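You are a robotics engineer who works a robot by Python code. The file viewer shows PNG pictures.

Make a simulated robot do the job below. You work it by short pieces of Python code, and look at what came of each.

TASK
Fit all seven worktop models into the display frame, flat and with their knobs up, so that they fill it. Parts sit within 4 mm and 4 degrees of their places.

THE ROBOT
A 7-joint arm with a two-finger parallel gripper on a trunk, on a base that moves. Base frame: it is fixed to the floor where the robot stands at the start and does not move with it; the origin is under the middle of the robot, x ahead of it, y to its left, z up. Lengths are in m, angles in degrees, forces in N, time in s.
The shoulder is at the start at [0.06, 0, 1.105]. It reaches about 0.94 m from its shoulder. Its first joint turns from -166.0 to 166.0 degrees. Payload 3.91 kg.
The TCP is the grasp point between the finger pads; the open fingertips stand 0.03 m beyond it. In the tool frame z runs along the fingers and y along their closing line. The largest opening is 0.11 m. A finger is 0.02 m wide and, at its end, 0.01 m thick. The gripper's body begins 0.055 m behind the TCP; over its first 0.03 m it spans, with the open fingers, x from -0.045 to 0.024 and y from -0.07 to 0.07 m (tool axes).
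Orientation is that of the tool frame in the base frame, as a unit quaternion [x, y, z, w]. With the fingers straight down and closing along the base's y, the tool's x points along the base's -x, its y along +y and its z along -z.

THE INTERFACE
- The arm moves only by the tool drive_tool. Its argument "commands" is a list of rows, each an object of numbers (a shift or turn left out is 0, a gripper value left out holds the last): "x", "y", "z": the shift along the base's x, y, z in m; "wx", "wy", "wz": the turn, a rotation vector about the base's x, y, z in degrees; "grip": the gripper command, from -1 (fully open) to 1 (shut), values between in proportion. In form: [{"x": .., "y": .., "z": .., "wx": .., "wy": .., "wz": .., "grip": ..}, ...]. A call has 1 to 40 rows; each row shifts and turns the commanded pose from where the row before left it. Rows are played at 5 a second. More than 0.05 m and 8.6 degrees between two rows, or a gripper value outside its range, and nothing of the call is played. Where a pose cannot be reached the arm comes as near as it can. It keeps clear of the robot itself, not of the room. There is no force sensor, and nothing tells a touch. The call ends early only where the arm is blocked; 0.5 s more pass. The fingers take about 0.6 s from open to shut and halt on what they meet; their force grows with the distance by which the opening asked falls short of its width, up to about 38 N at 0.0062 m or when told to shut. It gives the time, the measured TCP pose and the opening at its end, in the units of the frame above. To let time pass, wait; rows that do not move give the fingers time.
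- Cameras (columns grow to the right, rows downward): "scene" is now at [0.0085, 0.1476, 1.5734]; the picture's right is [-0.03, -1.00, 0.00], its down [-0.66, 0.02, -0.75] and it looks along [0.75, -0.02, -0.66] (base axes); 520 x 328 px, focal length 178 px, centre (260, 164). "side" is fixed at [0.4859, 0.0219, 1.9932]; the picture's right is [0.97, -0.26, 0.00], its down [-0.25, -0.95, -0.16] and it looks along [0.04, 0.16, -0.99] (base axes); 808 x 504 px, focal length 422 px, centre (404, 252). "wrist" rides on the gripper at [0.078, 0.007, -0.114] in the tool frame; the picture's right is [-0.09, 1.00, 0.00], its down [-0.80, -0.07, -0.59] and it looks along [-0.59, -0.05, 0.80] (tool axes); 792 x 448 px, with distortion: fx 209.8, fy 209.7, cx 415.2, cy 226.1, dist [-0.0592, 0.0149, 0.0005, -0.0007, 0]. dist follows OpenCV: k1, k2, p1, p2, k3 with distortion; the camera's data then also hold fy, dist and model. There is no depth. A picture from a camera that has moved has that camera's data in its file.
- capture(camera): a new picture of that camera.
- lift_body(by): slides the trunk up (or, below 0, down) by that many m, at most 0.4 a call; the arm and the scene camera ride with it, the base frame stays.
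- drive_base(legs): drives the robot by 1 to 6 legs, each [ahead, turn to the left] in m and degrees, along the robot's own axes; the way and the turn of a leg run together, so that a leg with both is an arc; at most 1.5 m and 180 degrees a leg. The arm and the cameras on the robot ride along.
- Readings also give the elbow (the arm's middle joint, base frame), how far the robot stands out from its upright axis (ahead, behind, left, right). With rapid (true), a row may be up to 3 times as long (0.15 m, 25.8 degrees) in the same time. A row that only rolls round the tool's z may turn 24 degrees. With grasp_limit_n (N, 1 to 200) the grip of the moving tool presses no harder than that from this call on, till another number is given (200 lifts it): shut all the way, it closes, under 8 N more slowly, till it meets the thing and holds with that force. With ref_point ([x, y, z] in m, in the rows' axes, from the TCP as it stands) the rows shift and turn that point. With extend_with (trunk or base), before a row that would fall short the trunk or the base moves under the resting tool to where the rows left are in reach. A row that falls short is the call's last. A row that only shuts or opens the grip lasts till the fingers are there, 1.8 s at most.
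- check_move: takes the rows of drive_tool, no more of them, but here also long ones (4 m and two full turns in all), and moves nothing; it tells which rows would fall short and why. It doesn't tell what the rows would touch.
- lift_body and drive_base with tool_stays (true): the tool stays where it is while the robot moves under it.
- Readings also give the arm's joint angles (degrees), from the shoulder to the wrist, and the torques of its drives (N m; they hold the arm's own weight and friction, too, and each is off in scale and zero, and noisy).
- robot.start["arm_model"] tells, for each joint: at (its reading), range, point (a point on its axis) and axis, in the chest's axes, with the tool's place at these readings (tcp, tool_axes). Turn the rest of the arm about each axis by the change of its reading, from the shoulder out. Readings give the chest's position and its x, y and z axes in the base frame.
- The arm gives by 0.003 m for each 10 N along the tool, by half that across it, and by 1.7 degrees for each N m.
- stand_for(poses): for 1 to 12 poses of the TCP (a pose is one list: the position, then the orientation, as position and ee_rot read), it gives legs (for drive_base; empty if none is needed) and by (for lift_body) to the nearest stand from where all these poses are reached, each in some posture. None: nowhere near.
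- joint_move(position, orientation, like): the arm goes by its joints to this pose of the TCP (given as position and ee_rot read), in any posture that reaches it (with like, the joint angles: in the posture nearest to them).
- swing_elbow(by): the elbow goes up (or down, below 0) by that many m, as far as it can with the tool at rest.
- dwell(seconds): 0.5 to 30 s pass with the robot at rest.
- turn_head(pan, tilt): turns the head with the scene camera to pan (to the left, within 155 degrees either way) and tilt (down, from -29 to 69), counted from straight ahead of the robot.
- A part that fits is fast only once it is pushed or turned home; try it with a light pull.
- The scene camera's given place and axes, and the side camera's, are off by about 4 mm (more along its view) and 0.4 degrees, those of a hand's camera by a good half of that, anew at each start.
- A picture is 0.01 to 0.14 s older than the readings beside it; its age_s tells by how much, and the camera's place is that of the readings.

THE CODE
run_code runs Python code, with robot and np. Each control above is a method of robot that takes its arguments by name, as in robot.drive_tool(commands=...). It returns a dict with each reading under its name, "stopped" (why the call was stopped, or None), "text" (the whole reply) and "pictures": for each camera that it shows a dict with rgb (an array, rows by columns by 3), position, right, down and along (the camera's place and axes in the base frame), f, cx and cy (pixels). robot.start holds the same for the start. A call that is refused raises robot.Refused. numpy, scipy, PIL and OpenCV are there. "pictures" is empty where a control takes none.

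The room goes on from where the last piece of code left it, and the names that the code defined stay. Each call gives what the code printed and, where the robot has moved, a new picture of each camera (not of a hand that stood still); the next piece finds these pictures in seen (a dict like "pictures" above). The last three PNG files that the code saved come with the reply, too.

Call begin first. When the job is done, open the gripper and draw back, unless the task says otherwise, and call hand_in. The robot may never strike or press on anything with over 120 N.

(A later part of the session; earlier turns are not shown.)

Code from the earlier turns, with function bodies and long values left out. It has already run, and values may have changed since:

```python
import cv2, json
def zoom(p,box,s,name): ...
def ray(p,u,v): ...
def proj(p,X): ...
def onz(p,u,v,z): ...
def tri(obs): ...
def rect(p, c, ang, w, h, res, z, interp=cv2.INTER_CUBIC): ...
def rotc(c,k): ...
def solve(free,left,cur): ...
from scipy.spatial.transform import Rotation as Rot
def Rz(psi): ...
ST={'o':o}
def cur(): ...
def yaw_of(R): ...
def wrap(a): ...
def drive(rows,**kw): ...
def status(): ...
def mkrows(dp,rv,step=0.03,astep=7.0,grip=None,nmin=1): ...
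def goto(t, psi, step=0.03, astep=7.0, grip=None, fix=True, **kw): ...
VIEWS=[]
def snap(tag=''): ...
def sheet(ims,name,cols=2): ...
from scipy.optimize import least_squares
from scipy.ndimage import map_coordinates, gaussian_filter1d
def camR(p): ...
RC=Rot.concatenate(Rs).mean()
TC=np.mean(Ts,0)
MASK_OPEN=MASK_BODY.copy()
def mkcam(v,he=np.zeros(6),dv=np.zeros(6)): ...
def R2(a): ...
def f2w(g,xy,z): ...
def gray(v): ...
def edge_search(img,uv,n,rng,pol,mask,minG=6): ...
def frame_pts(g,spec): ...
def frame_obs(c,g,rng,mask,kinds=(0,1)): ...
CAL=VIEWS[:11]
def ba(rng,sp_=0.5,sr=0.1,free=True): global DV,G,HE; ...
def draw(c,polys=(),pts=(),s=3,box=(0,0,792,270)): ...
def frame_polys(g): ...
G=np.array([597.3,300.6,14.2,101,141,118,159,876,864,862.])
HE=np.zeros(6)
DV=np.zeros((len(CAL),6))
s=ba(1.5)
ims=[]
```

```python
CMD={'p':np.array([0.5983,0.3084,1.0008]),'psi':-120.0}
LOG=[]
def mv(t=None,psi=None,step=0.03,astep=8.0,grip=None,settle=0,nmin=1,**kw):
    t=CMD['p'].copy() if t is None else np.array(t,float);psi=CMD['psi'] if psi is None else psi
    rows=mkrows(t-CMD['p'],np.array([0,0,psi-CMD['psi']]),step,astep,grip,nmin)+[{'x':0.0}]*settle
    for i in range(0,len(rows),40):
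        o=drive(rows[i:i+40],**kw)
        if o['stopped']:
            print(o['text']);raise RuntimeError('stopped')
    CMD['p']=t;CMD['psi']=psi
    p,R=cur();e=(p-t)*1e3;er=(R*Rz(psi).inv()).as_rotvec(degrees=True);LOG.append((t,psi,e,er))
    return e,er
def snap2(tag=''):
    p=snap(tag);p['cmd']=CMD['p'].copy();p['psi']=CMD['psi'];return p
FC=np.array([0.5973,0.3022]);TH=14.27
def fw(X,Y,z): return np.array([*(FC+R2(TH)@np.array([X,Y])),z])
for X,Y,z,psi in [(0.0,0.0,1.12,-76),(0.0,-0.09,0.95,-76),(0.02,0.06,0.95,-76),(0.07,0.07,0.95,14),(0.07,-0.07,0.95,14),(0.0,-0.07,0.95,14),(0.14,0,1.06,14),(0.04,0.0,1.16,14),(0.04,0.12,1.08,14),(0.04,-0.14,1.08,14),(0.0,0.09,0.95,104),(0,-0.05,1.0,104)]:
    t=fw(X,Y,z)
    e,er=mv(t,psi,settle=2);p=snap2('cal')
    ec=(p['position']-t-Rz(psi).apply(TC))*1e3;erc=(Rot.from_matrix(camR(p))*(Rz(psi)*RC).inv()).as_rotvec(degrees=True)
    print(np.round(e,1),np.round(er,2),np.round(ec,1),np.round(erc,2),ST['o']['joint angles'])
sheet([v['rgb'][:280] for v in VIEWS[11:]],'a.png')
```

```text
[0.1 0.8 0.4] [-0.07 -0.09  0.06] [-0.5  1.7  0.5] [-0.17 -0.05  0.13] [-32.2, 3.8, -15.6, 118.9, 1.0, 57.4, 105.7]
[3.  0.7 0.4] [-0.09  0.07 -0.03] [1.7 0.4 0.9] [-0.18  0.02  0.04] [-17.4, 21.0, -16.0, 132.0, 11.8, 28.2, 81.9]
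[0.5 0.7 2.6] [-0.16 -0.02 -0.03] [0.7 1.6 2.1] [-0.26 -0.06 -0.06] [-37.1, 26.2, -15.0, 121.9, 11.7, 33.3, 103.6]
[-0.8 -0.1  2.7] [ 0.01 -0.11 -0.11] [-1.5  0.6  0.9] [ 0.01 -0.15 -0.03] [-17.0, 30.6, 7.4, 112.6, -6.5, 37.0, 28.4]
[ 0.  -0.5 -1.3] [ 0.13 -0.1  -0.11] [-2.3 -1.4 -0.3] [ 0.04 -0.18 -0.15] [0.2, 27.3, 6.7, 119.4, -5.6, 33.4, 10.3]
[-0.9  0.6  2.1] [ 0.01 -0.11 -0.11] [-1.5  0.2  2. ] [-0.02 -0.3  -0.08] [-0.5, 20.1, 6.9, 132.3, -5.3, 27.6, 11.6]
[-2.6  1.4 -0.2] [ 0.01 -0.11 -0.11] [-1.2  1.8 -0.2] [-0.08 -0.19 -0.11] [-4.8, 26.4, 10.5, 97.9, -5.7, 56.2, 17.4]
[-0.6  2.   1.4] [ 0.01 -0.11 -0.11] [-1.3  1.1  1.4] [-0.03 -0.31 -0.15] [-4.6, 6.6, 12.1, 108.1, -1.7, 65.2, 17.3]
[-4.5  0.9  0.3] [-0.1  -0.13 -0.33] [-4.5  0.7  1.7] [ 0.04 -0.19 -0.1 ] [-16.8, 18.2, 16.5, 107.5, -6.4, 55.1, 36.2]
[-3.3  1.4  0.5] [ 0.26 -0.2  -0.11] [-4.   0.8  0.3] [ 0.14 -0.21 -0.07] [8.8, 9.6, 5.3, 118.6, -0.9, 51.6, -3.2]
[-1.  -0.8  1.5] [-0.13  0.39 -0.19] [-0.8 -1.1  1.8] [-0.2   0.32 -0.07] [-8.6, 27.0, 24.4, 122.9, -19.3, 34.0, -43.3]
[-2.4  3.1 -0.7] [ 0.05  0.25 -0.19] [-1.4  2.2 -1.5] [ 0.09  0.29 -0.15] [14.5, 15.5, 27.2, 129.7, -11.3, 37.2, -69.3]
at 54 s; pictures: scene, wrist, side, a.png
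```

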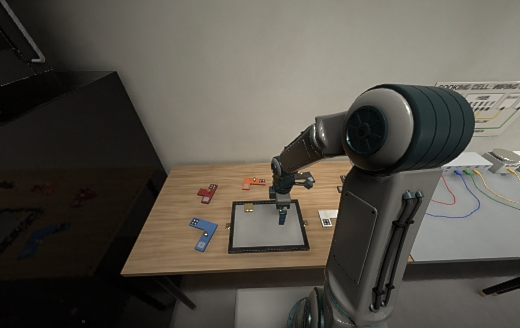

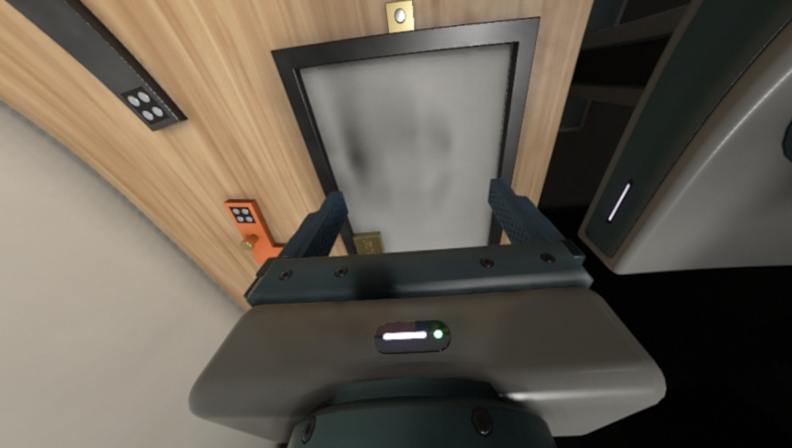

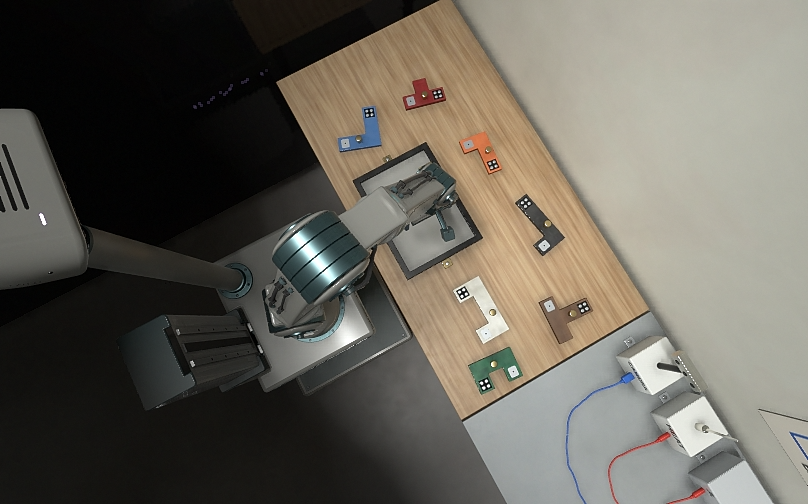

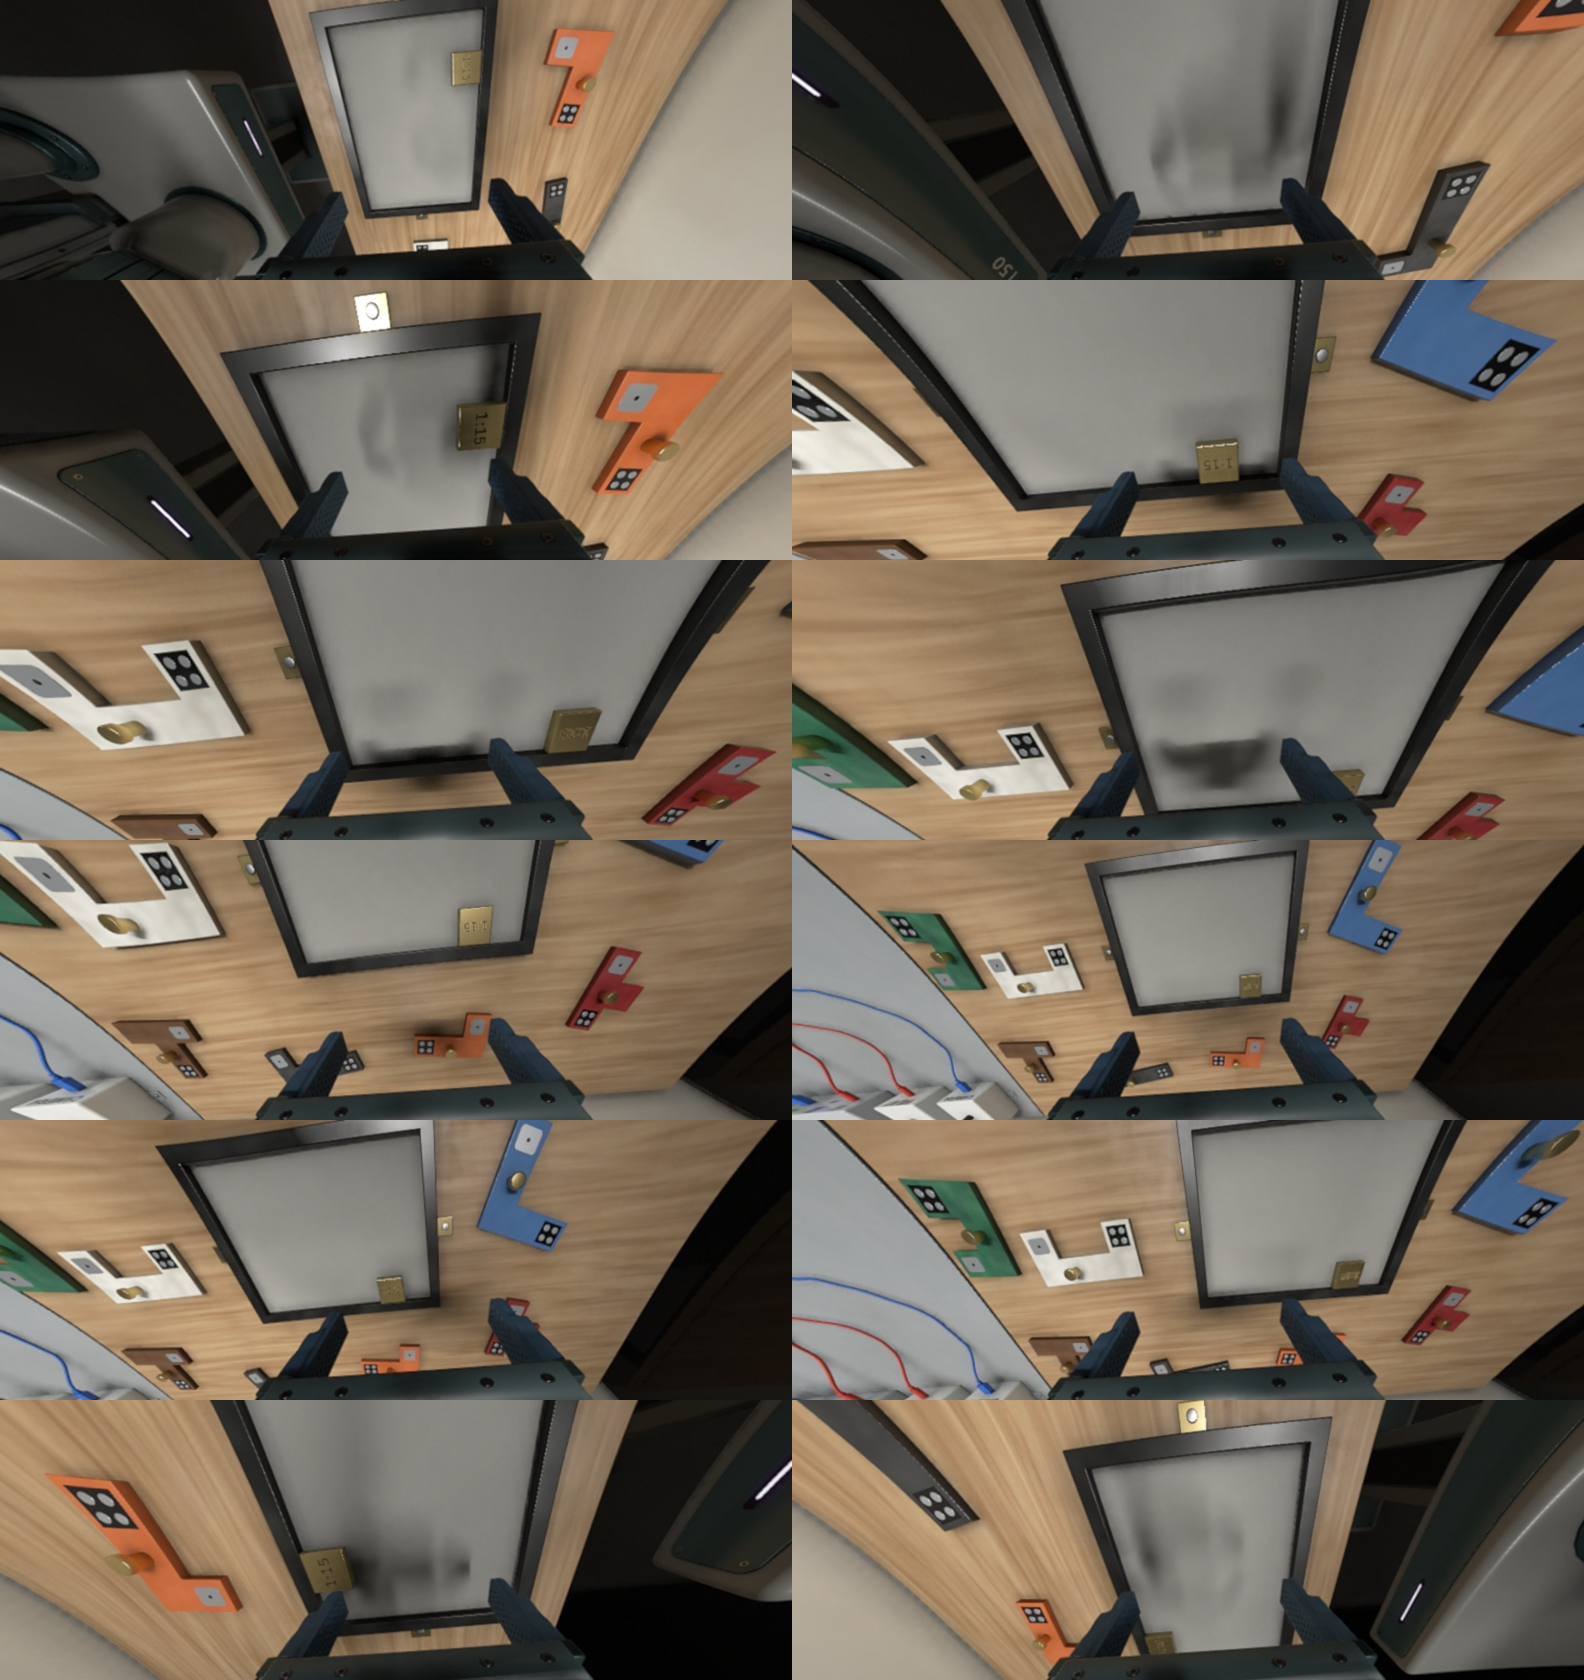

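```python
import time
t0=time.time()
CAL=VIEWS[:23];DV=np.vstack([DV,np.zeros((12,6))])
ba(3,0.7,0.1);s=ba(1.5,0.7,0.1);print(np.round(DV,2));print(np.round(np.sqrt(np.diag(np.linalg.inv(s.jac.T@s.jac)))[:16],2),time.time()-t0)
zoom(VIEWS[13],(420,20,730,230),5,'a.png')
zoom(VIEWS[15],(0,0,380,230),4,'b.png')
```

```text
G [597.55 301.84  14.27  99.04 139.86 116.62 156.52 878.69 871.1  869.1 ] HE [-1.47  1.08  0.3   0.04  0.37  0.27]
 n [275, 341, 260, 225, 275, 308, 143, 270, 253, 183, 263, 361, 189, 175, 163, 154, 198, 194, 394, 361, 265, 187, 208] med [0.16, 0.23, 0.27, 0.35, 0.16, 0.31, 0.51, 0.31, 0.26, 0.26, 0.15, 0.17, 0.3, 0.19, 0.19, 0.17, 0.18, 0.12, 0.32, 0.32, 0.3, 0.26, 0.37]
G [597.48 301.72  14.32  99.05 139.77 116.52 156.46 878.82 871.39 869.39] HE [-1.45  0.94  0.2   0.01  0.38  0.21]
 n [285, 337, 269, 227, 245, 323, 130, 263, 230, 186, 226, 370, 172, 180, 166, 153, 197, 218, 407, 367, 294, 165, 217] med [0.15, 0.21, 0.2, 0.28, 0.08, 0.36, 0.34, 0.36, 0.15, 0.2, 0.09, 0.16, 0.19, 0.21, 0.16, 0.14, 0.15, 0.16, 0.31, 0.33, 0.29, 0.14, 0.34]
[[ 0.31  0.03  0.83  0.03 -0.04  0.02]
 [-0.78  0.04  0.68  0.12 -0.09  0.19]
 [ 0.25  0.48  0.62  0.   -0.11 -0.07]
 [ 0.59  0.38  0.36  0.01 -0.11 -0.05]
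 [ 1.42 -0.16  0.45 -0.   -0.12 -0.06]
 [-1.55 -0.75 -0.49  0.02 -0.3   0.03]
 [-0.13 -0.03  0.27  0.01 -0.06  0.06]
 [ 0.31 -0.87 -1.06  0.04 -0.11  0.17]
 [ 0.52 -0.32  0.4  -0.08 -0.11 -0.07]
 [ 0.16  0.1  -0.58  0.08 -0.01 -0.04]
 [ 0.36  0.1  -0.12  0.07 -0.05 -0.01]
 [ 0.91 -0.47 -0.96 -0.05 -0.08 -0.06]
 [ 0.3  -0.1  -0.46  0.04 -0.1  -0.02]
 [-0.09  0.25 -0.17  0.05 -0.04  0.02]
 [ 0.34 -0.33  0.34  0.   -0.06  0.02]
 [ 1.26  0.7  -1.03 -0.04 -0.09  0.01]
 [-1.22  0.44 -0.94 -0.01  0.01 -0.04]
 [-0.59 -0.28  0.72 -0.03  0.08 -0.07]
 [-0.76 -0.18 -0.28  0.09  0.05  0.12]
 [-0.86 -1.4   0.34  0.12  0.04  0.07]
 [-1.14  0.86  1.57 -0.08 -0.04 -0.14]
 [ 0.3   1.54 -0.88  0.12 -0.03 -0.04]
 [ 0.1  -0.03  0.4  -0.02 -0.05 -0.04]]
[0.19 0.2  0.14 0.19 0.26 0.22 0.29 2.54 2.55 5.61 0.28 1.5  2.01 0.03
 0.09 0.12] 75.5665671825409
at 54 s; pictures: a.png, b.png
```

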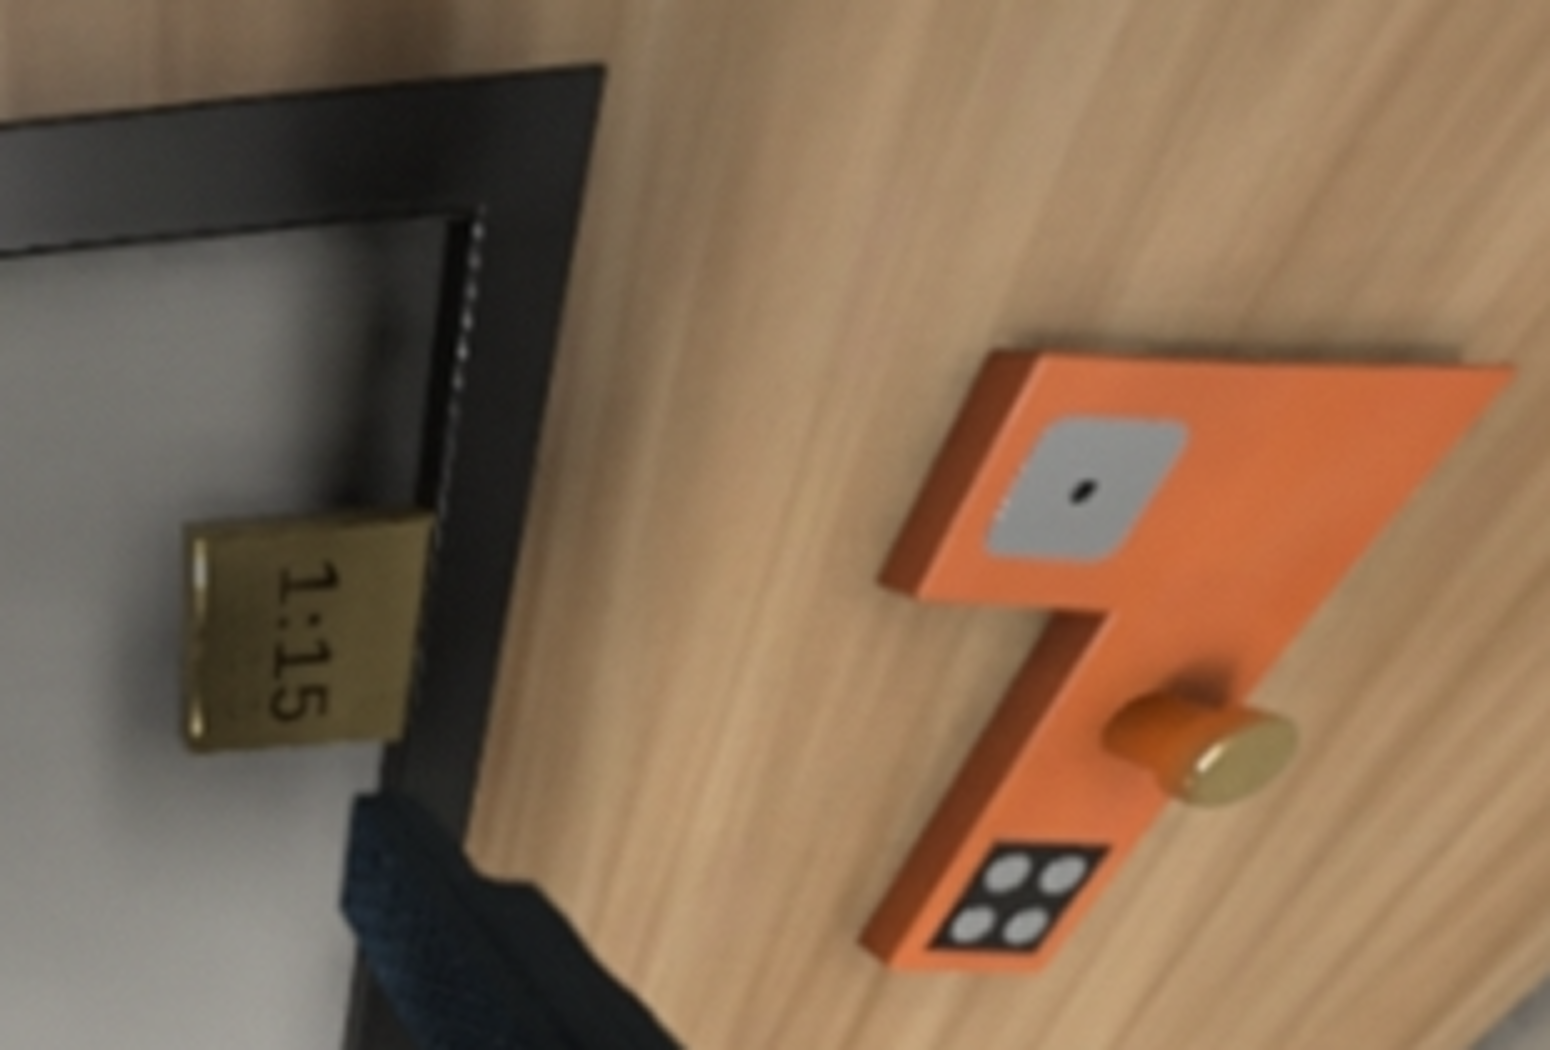

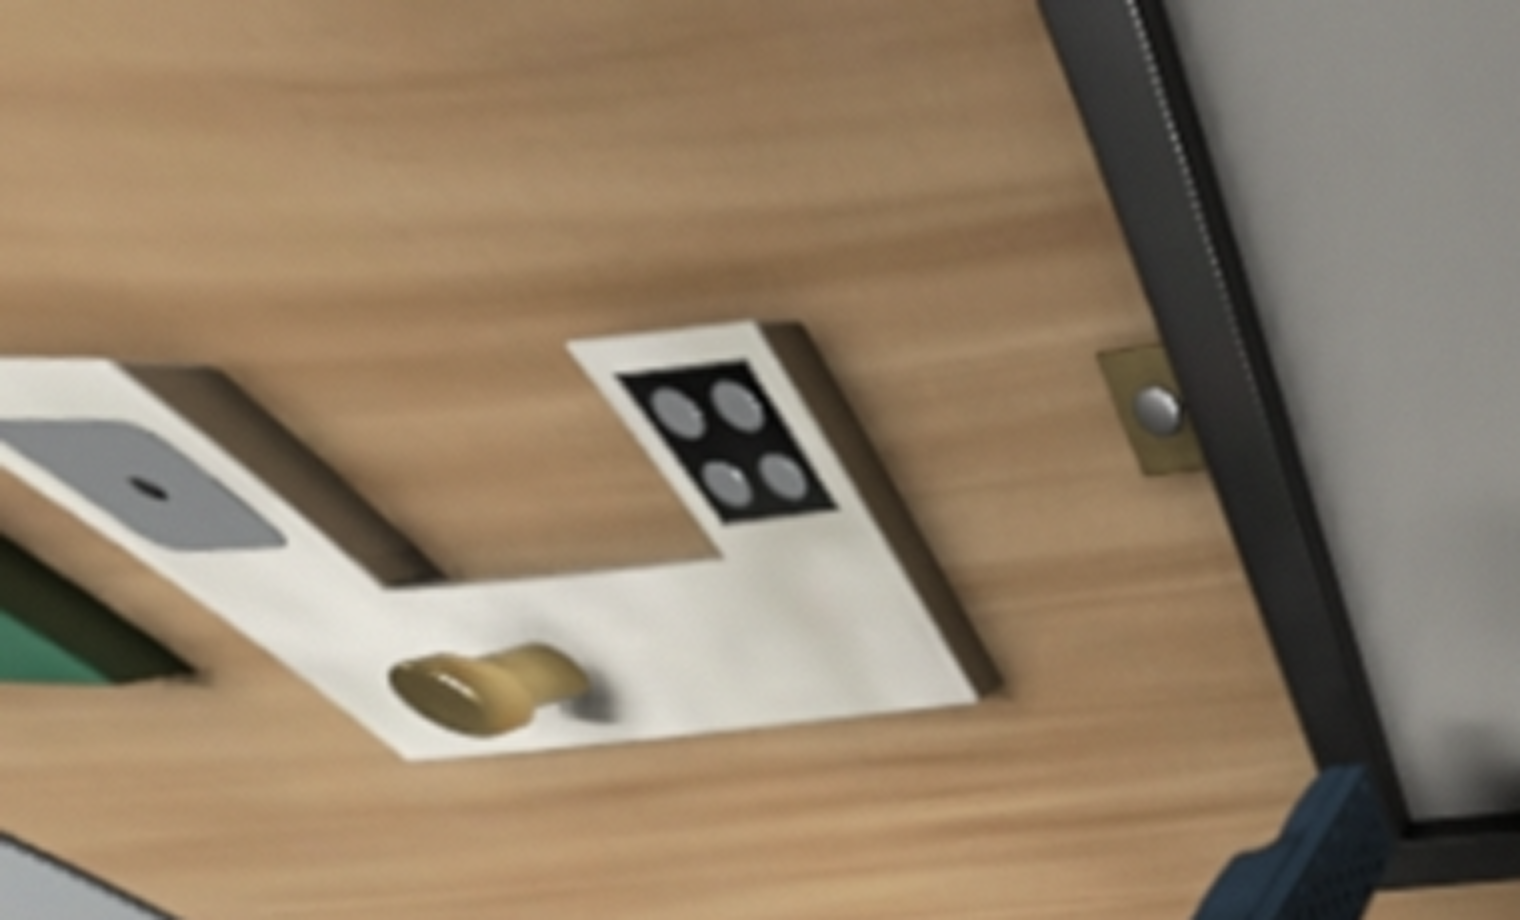

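```python
for i,v in enumerate(CAL):
    c=mkcam(v,HE,DV[i]);sp,uv,n=frame_obs(c,G,2.5,MASK_OPEN);r=((uv-proj(c,frame_pts(G,sp)[0]))*n).sum(1)
    cl=R2(G[2]).T@(c['position'][:2]-G[:2]*1e-3)
    print(i,np.round(cl*1e3),round(c['position'][2],2),' '.join('%s%d:%5.2f'%('io'[k],sd,np.median(r[m])) if (m:=(sp[:,0]==sd)&(sp[:,1]==k)).sum()>5 else '        ' for k in (0,1) for sd in range(4)))
zoom(VIEWS[16],(255,0,455,110),8,'a.png')
zoom(VIEWS[13],(210,20,410,180),7,'b.png')
```

```text
0 [-11.  10.] 1.19 i0:-0.57 i1:-0.06          i3:-0.07 o0:-0.29 o1:-0.08          o3:-0.04
1 [-77.   9.] 1.11 i0:-0.02 i1: 0.08 i2: 0.87 i3: 0.07 o0:-0.22 o1: 0.16 o2: 1.25 o3: 0.17
2 [-58. -44.] 1.11 i0:-0.18 i1: 0.20 i2: 0.93 i3: 0.00 o0:-0.18 o1: 0.09 o2: 0.79 o3:-0.02
3 [ -3. -69.] 1.13 i0:-0.52 i1: 0.00 i2:-0.08          o0:-0.44          o2: 0.05         
4 [ 54. -52.] 1.13 i0:-1.63 i1: 0.06 i2:-0.09 i3: 0.04 o0:-0.02 o1: 0.09 o2:-0.09 o3: 0.04
5 [77. -3.] 1.11 i0: 0.20 i1: 0.50 i2:-0.46 i3: 0.36 o0: 0.42 o1:-0.17 o2: 0.32 o3:-0.02
6 [ -3. -71.] 1.08 i0:-0.42          i2: 1.76          o0:-0.32          o2: 0.06         
7 [-77.  12.] 1.08 i0: 0.18 i1: 0.23 i2: 0.73 i3: 0.31          o1: 0.27 o2: 1.10 o3: 0.39
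8 [-46.  63.] 1.11 i0:-0.19 i1:-0.07 i2: 1.86 i3: 0.25 o0:-0.14 o1:-0.14 o2: 0.14 o3: 0.05
9 [ 6. 83.] 1.13 i0:-0.65 i1: 0.02 i2:-0.16          o0:-0.20          o2:-0.07         
10 [61. 59.] 1.12 i0:-1.63 i1:-0.01 i2:-0.03 i3: 0.28 o0:-0.01 o1:-0.04 o2: 0.04 o3: 0.15
11 [ 6. 78.] 1.23 i0:-0.69 i1:-0.01 i2:-0.19 i3: 0.03 o0:-0.18 o1:-0.21 o2:-0.13 o3:-0.04
12 [  7. -13.] 1.06 i0:-0.46          i2: 2.16 i3: 0.13 o0:-0.29          o2: 0.01 o3: 0.20
13 [ 27. 139.] 1.07 i0:-0.84 i1:-0.56 i2: 0.03          o0:-0.07 o1:-0.39 o2: 0.06         
14 [-8. 77.] 1.07 i0:-0.24 i1:-0.07          i3: 1.62 o0:-0.22 o1:-0.10          o3: 0.14
15 [ -8. -64.] 1.06 i0:-0.22 i1: 1.86          i3:-0.05 o0:-0.19 o1: 0.07          o3: 0.03
16 [-79. -63.] 1.07          i1: 1.47 i2: 0.07 i3:-0.10          o1: 0.17 o2: 2.22 o3:-0.05
17 [62.  8.] 1.17 i0:-0.25 i1: 0.01          i3: 0.03 o0:-0.29 o1:-0.00          o3: 0.03
18 [-39.   7.] 1.28 i0:-0.22 i1:-0.25 i2: 0.75 i3:-0.27 o0:-0.51 o1:-0.02 o2: 0.76 o3:-0.03
19 [-42. 127.] 1.2 i0:-0.16 i1:-0.28 i2: 0.78 i3: 0.14 o0:-0.43 o1: 0.01 o2: 0.64 o3: 0.28
20 [ -42. -131.] 1.2 i0:-0.08 i1: 0.11 i2: 0.61 i3:-0.35 o0:-0.51 o1: 0.44          o3:-0.03
21 [-6. 14.] 1.07 i0:-0.33 i1: 0.16 i2: 2.13          o0:-0.11 o1: 0.15 o2: 0.03         
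22 [  -6. -124.] 1.11 i0:-0.57          i2:-0.14 i3:-0.61 o0:-0.28          o2:-0.03 o3:-0.50
at 54 s; pictures: a.png, b.png
```

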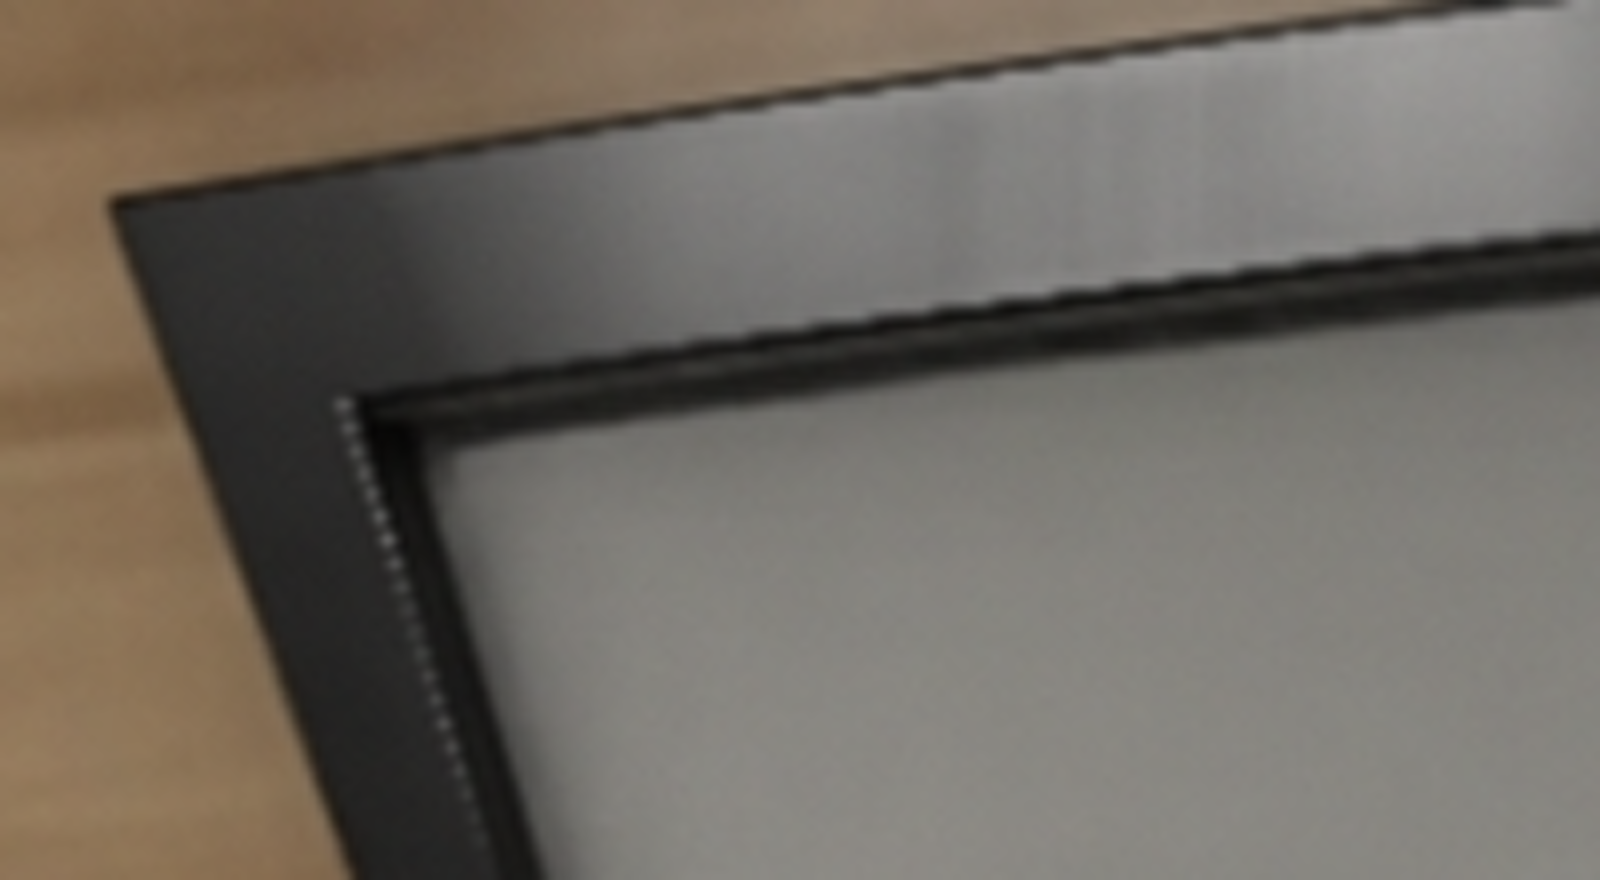

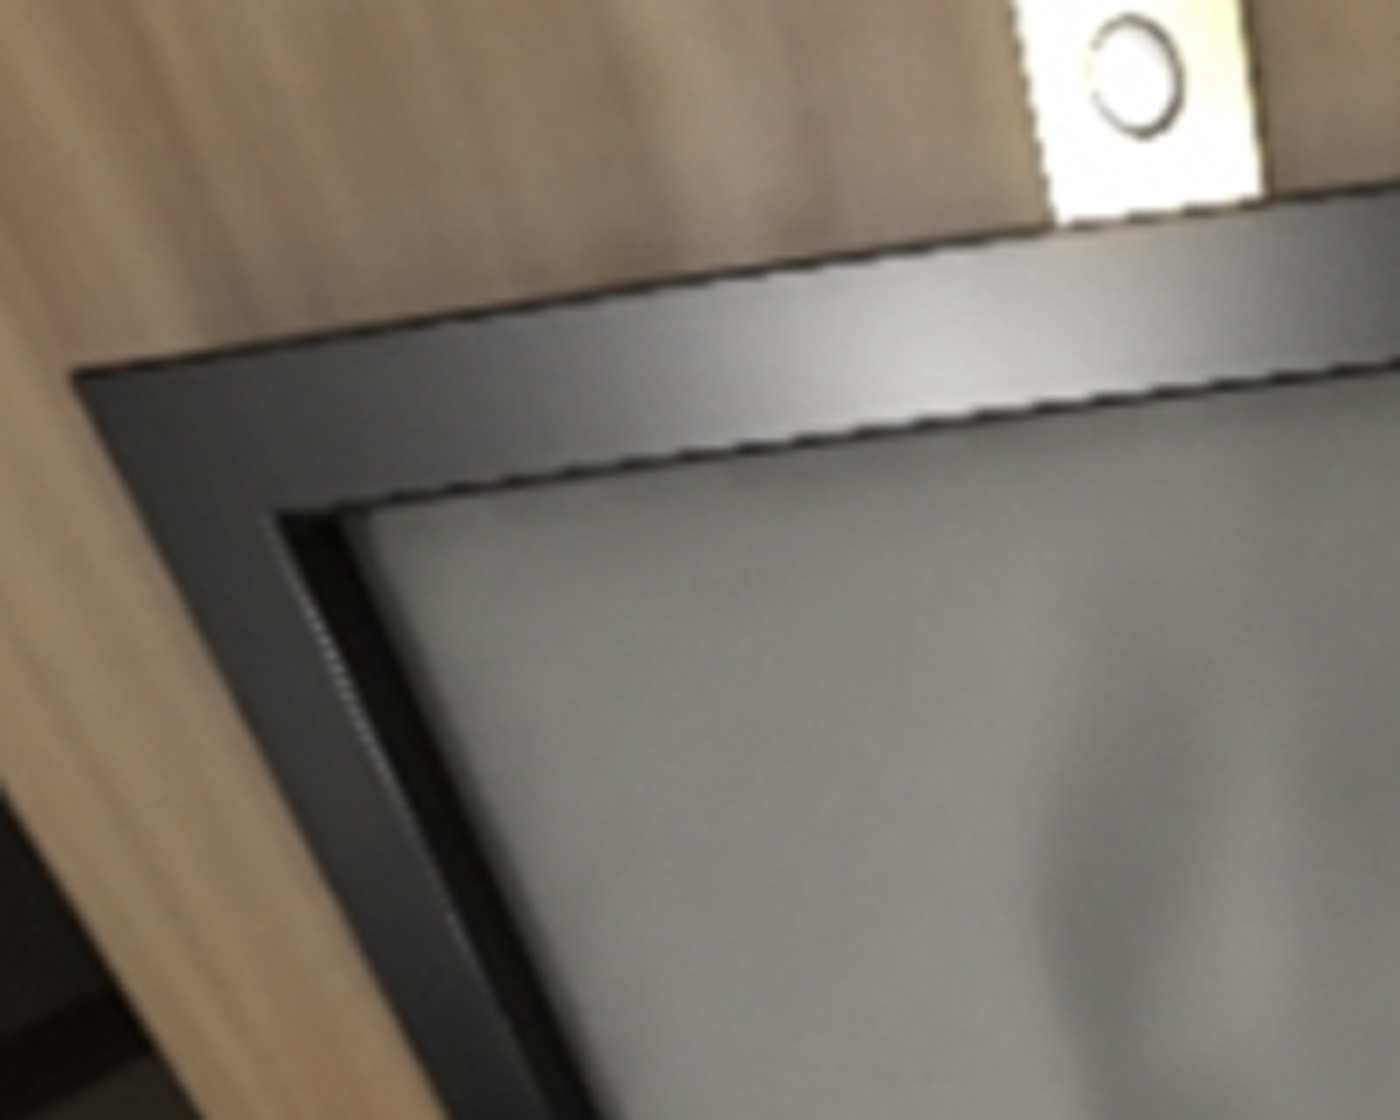

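```python
C=[mkcam(v,HE,DV[i]) for i,v in enumerate(CAL)]
def grid(im,res,step=0.02,col=(255,0,255)):
    im=im.copy();H,W=im.shape[:2];k=step/res
    for i in range(-50,51):
        for j in range(-50,51):
            x=W/2+i*k;y=H/2+j*k
            if 0<=x<W and 0<=y<H: cv2.drawMarker(im,(int(round(x)),int(round(y))),col,cv2.MARKER_CROSS,7,1)
    return im
ims=[grid(rect(C[i],fw(X,Y,0),TH,0.16,0.10,0.0002,0.878),0.0002) for i,X,Y in [(16,-0.08,-0.10),(13,0.08,0.10),(5,0.08,0.10),(13,-0.08,0.10),(22,-0.08,-0.10),(10,0.08,0.10)]]
sheet(ims,'a.png')
sheet([grid(rect(C[i],c,TH,0.2,0.14,0.00025,0.878),0.00025) for i,c in [(13,(0.815,0.415)),(21,(0.815,0.415)),(15,(0.69,0.0)),(20,(0.69,0.0))]],'b.png')
```

```text
at 54 s; pictures: a.png, b.png
```

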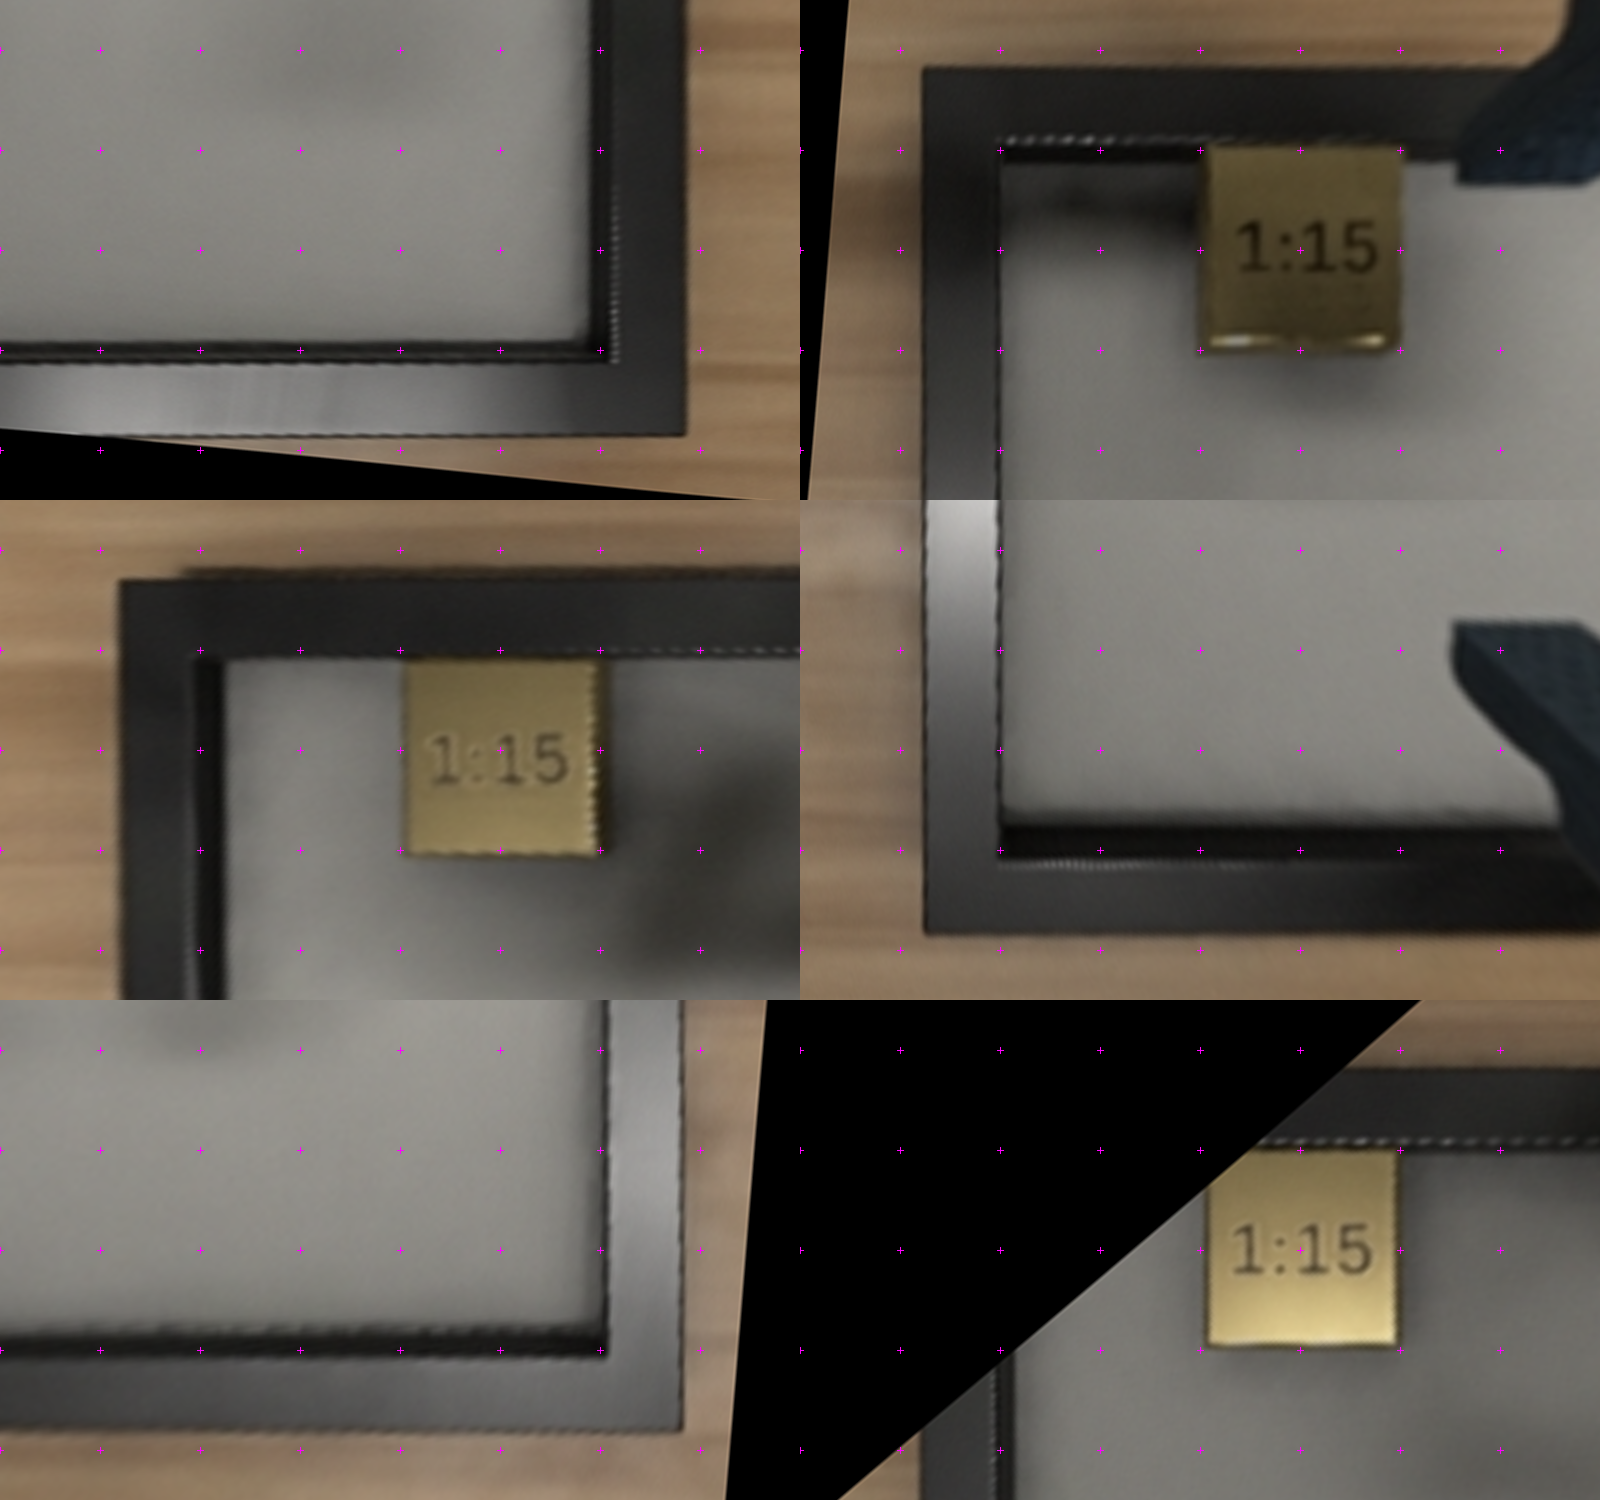

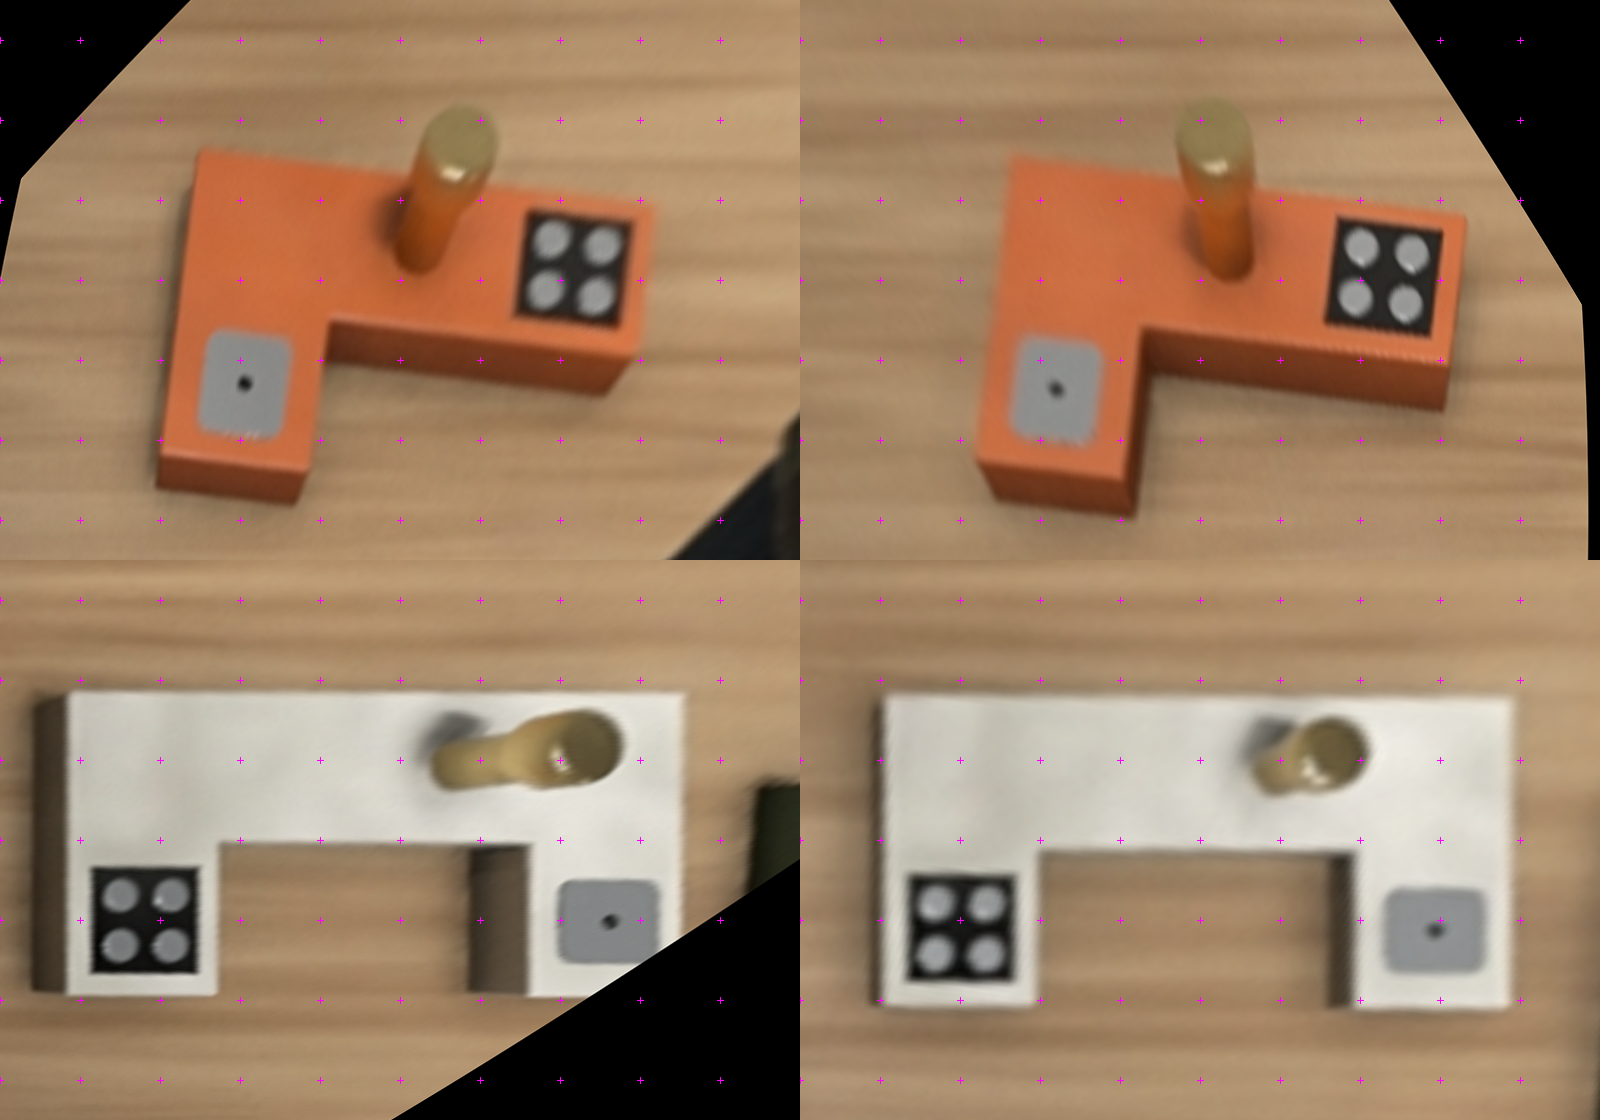

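```python
FEAT={'blue':((0,0),(2,2),(1,2)),'red':((0,1),(2,1),(1,1)),'orange':((0,2),(1,0),(0,1)),'black':((0,0),(1,3),(0,2)),'brown':((0,1),(2,0),(1,1)),'white':((1,0),(1,3),(0,2)),'green':((2,1),(0,1),(1,0))}
NAMES=list(FEAT)
def cellxy(n,c,pitch=0.04):
    k=FEAT[n][2];return np.array([-(c[0]-k[0]),-(c[1]-k[1])])*pitch
px0={'blue':((185,484),(255,633)),'red':((247,200),(221,313)),'orange':((620,157),(498,200)),'black':((818,124),(998,151)),'brown':((1272,146),(1206,257)),'white':((1005,519),(1177,519)),'green':((1334,615),(1345,500))}
PP={}
for n in NAMES:
    w=[np.array([0.68,0.22])+R2(14)@np.array([-(y-428.5),-(x-785.5)])*0.0007+[-0.0005,-0.0065] for x,y in px0[n]]
    l=[cellxy(n,FEAT[n][i]) for i in (0,1)]
    a=np.degrees(np.arctan2(*(w[1]-w[0])[::-1])-np.arctan2(*(l[1]-l[0])[::-1]))
    o_=(w[0]+w[1])/2-R2(a)@((l[0]+l[1])/2);PP[n]=np.array([o_[0]*1e3,o_[1]*1e3,wrap(a)])
    print(n,np.round(PP[n],1),np.linalg.norm(w[1]-w[0])/np.linalg.norm(l[1]-l[0]))
RES=0.00025
def mktemp(kind):
    h=int((0.0115 if kind==0 else 0.007)/RES);x,y=np.meshgrid(np.arange(-h,h+1)*RES,np.arange(-h,h+1)*RES)
    if kind==0: t=np.clip((0.0043-np.hypot(abs(x)-0.0064,abs(y)-0.0064))/RES,0,1)
    else: t=1-np.clip((0.0019-np.hypot(x,y))/RES,0,1)
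    return cv2.GaussianBlur(t.astype(np.float32),(0,0),2.5)
TEMP=[mktemp(0),mktemp(1)]
def find_feat(c,X,ang,kind,rng,mask):
    uv=proj(c,X);d=X-c['position']
    if d@c['along']<0.3*np.linalg.norm(d) or -d[2]<0.5*np.linalg.norm(d):return None
    hs=(0.0115 if kind==0 else 0.007)
    cs=proj(c,X+np.array([[a,b,0] for a in (-hs,hs) for b in (-hs,hs)]))
    if cs.min()<1 or cs[:,0].max()>790 or cs[:,1].max()>446 or mask[cs[:,1].astype(int),cs[:,0].astype(int)].any():return None
    w=2*round((hs+rng)/RES)*RES
    im=rect(c,X,ang,w,w,RES,X[2]).astype(np.float32).mean(2)
    m=cv2.matchTemplate(im,TEMP[kind],cv2.TM_CCOEFF_NORMED);j,i=np.unravel_index(m.argmax(),m.shape)
    if m[j,i]<0.7 or min(i,j)==0 or i==m.shape[1]-1 or j==m.shape[0]-1:return None
    pk=lambda a,b,c_:0.5*(a-c_)/(a-2*b+c_)
    h=TEMP[kind].shape[0]//2
    x=i+pk(*m[j,i-1:i+2])+h-im.shape[1]/2;y=j+pk(*m[j-1:j+2,i])+h-im.shape[0]/2
    Y=X.copy();Y[:2]+=R2(ang)@np.array([-y,-x])*RES
    return proj(c,Y),m[j,i]
def featw(n,k,pp,z,pitch=0.04): return np.array([*(pp[:2]*1e-3+R2(pp[2])@cellxy(n,FEAT[n][k],pitch)),z])
ZP=0.873
def get_feats(C,rng):
    F=[]
    for c in C:
        f=[]
        for n in NAMES:
            for k in (0,1):
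                r=find_feat(c,featw(n,k,PP[n],ZP),PP[n][2],k,rng,MASK_OPEN)
                if r is not None:f.append((n,k,r[0],r[1]))
        F.append(f)
    return F
F=get_feats(C,0.008);print([len(f) for f in F])
for n in NAMES:
    for k in (0,1):
        ob=[(C[i],*x[2]) for i,f in enumerate(F) for x in f if x[0]==n and x[1]==k]
        if len(ob)>1:
            X,r=tri(ob);print(n,k,len(ob),np.round(X*1e3,1),np.round(np.sqrt(np.mean(np.square(r))),2))
```

```text
blue [491.4 535.8  -5.8] 1.0185578806577467
red [702.9 617.2   1. ] 1.014585044488632
orange [830.8 412.1   6.9] 1.0123715967963542
black [924.3 169.4  23.9] 1.0072614481851272
brown [913.9 -75.8   9.8] 1.0106761350699835
white [713.4 -19.1  14. ] 1.0033333333333334
green [ 679.8 -145.1    8.5] 1.0108427795656463
[10, 5, 3, 3, 3, 4, 2, 4, 2, 3, 2, 3, 1, 2, 2, 1, 2, 9, 12, 5, 7, 2, 2]
blue 0 8 [538.3 609.6 872.3] 0.86
blue 1 7 [450.5 537.8 871.6] 0.81
red 0 5 [742.1 613.7 873.1] 0.19
red 1 9 [661.8 614.3 872.8] 1.23
orange 0 10 [833.9 371.8 873.3] 0.48
orange 1 12 [784.4 446.  873.8] 0.27
black 0 7 [889.1 244.  873.4] 0.7
black 1 3 [901.9 118.3 873.7] 0.6
brown 0 3 [948.3 -61.5 876. ] 0.09
brown 1 3 [864.6 -36.7 875.3] 0.12
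white 0 10 [655.7  51.1 872.5] 0.43
white 1 7 [685.5 -66.3 871.5] 0.78
green 0 2 [ 647.8 -196.   865.1] 1.31
green 1 3 [ 728.5 -183.1  866.2] 0.6
at 54 s; pictures: none, as the robot has not moved
```

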